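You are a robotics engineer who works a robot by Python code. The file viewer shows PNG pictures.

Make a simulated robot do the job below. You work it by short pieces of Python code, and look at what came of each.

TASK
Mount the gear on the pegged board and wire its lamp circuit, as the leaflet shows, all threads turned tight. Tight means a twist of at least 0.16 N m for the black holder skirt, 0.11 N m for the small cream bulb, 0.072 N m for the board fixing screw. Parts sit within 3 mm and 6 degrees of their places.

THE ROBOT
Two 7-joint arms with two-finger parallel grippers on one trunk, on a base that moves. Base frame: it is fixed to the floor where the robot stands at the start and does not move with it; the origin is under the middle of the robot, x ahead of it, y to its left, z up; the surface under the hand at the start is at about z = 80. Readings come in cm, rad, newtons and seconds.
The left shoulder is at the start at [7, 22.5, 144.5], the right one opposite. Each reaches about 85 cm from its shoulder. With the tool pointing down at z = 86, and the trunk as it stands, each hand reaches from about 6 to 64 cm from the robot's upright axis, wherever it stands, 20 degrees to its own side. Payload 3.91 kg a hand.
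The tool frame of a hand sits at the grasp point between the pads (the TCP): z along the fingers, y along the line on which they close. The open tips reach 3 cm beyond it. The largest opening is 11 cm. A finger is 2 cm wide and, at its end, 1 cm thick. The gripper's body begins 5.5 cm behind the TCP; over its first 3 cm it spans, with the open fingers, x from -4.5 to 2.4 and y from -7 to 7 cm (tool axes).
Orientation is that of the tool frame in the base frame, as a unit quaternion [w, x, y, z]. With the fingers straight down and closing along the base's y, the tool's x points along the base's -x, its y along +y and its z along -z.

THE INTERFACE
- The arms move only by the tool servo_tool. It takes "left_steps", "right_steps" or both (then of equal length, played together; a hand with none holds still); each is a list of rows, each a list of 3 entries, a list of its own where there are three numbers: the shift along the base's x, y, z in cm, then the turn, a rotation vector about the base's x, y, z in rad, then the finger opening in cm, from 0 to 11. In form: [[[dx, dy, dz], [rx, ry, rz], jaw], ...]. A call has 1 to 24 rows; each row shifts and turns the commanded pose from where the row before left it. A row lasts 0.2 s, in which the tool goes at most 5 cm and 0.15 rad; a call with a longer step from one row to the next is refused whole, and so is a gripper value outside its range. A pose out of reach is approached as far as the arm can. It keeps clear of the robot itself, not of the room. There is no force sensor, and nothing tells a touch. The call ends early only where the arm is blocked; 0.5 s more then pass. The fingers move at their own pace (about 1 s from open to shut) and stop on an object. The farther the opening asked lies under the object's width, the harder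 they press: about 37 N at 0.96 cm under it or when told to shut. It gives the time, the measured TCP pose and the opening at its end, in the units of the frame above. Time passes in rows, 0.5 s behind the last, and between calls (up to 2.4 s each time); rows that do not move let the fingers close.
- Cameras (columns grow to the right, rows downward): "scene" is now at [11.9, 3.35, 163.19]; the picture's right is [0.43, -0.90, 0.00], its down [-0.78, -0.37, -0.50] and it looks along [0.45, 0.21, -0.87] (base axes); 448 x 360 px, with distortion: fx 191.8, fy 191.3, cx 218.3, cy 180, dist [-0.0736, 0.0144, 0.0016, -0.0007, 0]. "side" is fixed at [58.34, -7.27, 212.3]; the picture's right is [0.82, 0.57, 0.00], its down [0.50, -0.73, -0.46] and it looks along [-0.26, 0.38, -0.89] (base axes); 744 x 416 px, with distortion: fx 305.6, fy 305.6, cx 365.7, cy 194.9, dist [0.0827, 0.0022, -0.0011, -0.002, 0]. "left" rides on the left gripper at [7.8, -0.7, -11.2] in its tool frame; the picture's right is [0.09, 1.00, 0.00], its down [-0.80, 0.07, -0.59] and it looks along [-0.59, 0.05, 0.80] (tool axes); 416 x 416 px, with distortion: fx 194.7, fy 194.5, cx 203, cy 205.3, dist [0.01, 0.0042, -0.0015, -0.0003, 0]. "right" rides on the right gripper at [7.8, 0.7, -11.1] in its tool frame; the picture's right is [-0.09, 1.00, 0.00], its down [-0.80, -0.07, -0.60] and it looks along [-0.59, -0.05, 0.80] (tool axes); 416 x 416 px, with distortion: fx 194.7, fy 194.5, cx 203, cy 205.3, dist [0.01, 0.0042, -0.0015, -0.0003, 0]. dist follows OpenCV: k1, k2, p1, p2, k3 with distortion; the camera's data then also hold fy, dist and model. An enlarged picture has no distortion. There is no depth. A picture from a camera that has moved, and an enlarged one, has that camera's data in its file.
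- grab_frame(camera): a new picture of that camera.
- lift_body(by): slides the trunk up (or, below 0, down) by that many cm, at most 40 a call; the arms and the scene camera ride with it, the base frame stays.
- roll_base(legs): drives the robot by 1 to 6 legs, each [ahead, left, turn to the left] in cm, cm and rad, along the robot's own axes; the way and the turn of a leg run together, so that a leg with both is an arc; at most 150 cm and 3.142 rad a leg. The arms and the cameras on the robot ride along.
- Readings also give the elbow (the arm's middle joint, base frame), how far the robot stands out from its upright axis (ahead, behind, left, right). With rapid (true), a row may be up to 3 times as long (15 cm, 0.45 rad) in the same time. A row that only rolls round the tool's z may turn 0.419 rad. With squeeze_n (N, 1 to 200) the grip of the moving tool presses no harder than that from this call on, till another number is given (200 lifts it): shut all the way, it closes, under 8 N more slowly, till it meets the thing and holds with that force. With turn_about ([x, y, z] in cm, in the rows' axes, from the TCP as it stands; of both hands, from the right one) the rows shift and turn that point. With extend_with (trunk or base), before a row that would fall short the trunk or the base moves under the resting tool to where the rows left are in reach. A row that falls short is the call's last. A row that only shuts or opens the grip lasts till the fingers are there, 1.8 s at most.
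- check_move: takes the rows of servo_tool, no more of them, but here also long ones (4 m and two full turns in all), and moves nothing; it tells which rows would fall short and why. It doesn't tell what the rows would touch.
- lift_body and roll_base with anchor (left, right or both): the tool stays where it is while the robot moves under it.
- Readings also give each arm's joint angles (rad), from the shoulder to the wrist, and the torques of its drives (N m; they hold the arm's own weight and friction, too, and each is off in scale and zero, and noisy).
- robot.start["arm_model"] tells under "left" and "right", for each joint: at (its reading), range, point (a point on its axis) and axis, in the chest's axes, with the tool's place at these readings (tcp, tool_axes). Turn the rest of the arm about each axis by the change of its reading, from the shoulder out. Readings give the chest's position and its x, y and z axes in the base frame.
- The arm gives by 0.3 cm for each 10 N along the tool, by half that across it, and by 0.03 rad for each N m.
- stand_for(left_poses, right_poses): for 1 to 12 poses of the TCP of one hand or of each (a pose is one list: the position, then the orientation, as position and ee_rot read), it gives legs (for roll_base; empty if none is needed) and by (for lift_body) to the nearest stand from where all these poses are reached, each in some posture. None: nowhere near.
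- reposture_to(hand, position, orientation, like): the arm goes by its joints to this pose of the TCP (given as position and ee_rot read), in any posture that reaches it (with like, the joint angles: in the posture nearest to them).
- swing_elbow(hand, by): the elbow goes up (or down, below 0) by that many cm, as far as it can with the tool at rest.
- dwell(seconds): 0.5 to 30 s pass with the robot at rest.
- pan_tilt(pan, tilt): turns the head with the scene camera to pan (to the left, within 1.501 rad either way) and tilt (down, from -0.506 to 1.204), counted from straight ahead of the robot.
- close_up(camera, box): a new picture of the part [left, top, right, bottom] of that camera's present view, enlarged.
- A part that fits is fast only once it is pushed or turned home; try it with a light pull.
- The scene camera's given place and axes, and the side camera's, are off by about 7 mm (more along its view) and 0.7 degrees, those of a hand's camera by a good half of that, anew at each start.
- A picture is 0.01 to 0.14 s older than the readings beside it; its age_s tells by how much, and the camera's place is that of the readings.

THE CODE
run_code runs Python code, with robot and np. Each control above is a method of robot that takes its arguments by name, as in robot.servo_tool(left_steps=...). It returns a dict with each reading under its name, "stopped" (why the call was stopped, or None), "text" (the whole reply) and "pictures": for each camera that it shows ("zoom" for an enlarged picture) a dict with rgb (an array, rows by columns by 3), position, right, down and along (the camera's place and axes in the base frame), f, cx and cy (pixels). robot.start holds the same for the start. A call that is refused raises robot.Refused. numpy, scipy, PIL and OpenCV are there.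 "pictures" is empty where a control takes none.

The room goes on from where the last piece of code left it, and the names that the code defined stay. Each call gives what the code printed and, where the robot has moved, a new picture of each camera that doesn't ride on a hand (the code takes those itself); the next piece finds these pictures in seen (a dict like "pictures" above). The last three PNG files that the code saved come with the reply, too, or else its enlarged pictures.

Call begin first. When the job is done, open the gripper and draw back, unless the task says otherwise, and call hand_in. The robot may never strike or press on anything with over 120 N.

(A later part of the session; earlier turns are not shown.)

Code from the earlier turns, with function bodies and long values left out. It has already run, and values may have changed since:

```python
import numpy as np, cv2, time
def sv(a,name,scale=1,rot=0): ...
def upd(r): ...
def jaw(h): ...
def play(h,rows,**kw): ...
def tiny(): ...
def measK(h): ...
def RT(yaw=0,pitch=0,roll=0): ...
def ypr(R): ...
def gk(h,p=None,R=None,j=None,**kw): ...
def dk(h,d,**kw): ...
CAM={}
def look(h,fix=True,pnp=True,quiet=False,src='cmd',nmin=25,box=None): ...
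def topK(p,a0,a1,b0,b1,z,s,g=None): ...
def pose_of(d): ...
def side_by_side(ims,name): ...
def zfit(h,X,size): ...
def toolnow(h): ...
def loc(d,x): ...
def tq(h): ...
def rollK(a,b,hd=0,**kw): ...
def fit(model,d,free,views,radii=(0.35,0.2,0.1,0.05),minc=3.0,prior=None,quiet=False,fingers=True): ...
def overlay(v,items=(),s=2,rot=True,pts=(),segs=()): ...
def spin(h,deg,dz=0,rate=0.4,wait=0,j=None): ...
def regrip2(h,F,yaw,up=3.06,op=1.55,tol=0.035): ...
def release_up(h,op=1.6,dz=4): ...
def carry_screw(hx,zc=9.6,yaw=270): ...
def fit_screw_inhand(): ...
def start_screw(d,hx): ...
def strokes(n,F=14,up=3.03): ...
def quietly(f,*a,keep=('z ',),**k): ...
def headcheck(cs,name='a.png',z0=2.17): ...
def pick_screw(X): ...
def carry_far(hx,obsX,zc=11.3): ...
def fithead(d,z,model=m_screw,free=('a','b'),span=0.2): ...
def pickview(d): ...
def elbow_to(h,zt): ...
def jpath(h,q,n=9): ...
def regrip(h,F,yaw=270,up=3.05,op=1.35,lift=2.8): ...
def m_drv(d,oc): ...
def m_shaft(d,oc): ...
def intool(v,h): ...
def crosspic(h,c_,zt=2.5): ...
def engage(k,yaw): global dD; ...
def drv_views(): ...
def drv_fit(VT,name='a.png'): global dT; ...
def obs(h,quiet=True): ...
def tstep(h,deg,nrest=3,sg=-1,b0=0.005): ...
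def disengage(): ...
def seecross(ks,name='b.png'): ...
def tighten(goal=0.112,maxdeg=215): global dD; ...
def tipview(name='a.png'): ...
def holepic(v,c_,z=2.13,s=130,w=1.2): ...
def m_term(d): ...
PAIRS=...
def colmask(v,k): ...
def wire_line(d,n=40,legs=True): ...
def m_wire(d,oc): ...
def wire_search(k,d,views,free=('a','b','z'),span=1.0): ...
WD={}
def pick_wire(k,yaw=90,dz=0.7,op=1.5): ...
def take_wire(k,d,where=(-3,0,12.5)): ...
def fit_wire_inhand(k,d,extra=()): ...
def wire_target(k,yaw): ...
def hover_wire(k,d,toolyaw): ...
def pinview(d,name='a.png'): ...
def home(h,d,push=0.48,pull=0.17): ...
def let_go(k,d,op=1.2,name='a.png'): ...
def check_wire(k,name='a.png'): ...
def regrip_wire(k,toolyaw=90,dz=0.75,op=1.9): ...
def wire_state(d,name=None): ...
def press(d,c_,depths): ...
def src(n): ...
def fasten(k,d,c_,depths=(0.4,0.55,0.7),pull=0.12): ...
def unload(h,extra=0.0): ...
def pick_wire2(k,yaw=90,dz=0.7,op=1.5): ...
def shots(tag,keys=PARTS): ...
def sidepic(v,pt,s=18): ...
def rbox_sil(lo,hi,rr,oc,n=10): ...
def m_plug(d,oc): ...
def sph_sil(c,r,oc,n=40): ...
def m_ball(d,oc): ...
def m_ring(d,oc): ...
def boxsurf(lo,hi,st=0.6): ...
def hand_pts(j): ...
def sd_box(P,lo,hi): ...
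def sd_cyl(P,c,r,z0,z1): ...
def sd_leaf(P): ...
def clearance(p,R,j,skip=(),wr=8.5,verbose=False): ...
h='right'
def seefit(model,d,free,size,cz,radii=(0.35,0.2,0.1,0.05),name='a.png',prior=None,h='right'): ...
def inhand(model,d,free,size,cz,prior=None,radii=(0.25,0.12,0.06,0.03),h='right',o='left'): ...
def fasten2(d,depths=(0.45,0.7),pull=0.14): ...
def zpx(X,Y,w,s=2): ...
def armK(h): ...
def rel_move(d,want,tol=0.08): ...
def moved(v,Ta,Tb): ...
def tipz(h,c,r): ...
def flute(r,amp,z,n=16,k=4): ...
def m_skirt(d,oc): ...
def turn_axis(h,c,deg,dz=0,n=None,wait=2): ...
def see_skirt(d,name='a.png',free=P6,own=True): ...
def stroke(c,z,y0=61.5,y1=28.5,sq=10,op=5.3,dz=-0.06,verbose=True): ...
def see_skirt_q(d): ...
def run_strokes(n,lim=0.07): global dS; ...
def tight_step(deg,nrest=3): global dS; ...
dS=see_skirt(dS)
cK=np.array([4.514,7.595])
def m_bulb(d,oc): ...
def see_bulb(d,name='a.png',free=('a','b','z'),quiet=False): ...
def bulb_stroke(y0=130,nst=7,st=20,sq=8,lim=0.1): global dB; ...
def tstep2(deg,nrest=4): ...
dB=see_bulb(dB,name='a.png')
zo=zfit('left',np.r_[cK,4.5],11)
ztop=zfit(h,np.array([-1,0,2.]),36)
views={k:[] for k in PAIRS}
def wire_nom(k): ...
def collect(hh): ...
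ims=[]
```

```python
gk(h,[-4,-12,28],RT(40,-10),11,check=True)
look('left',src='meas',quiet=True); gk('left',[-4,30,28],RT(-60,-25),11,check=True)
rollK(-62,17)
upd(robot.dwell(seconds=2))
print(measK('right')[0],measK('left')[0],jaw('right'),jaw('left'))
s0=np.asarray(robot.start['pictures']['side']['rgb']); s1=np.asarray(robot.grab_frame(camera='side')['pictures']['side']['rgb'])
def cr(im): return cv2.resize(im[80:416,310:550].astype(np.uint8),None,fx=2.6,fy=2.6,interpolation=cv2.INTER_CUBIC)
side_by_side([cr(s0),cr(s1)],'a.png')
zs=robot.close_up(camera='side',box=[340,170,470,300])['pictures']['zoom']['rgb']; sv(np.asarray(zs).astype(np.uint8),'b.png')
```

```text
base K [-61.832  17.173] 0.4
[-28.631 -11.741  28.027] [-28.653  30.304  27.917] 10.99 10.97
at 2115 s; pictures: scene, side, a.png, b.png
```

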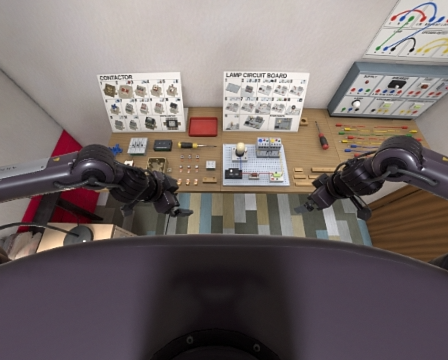

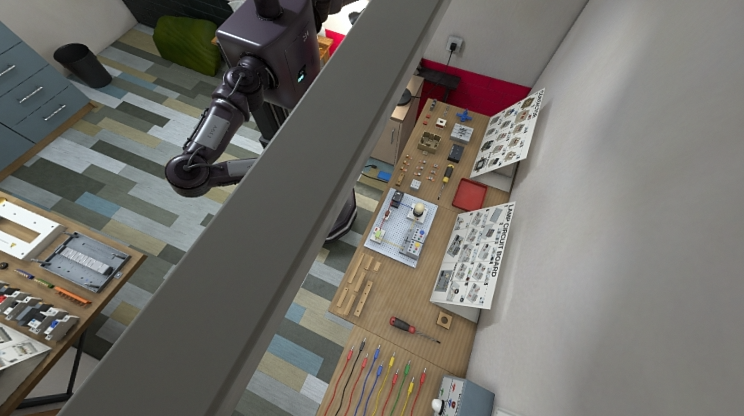

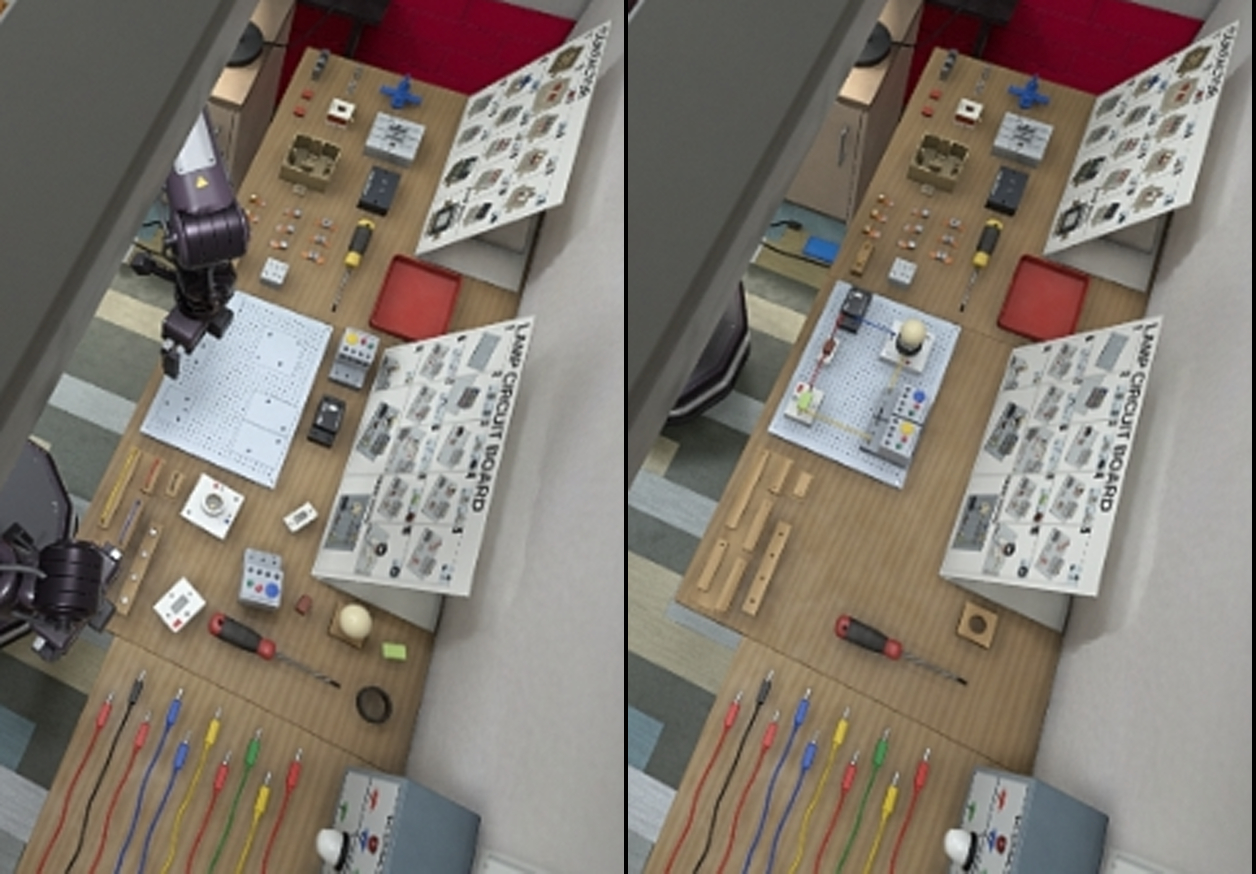

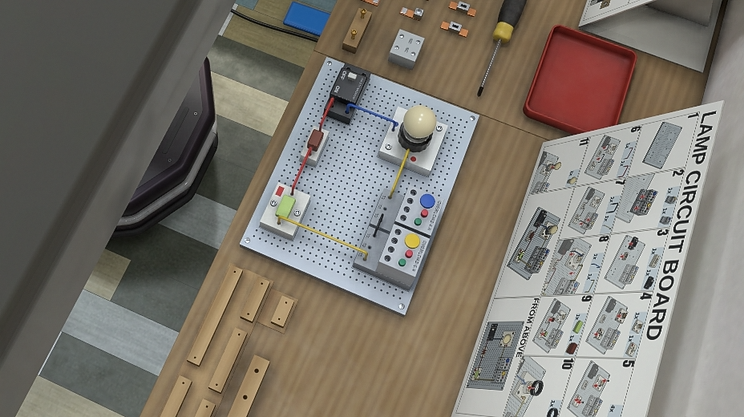

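Request:
hand_in()

```text
Handed in.
```

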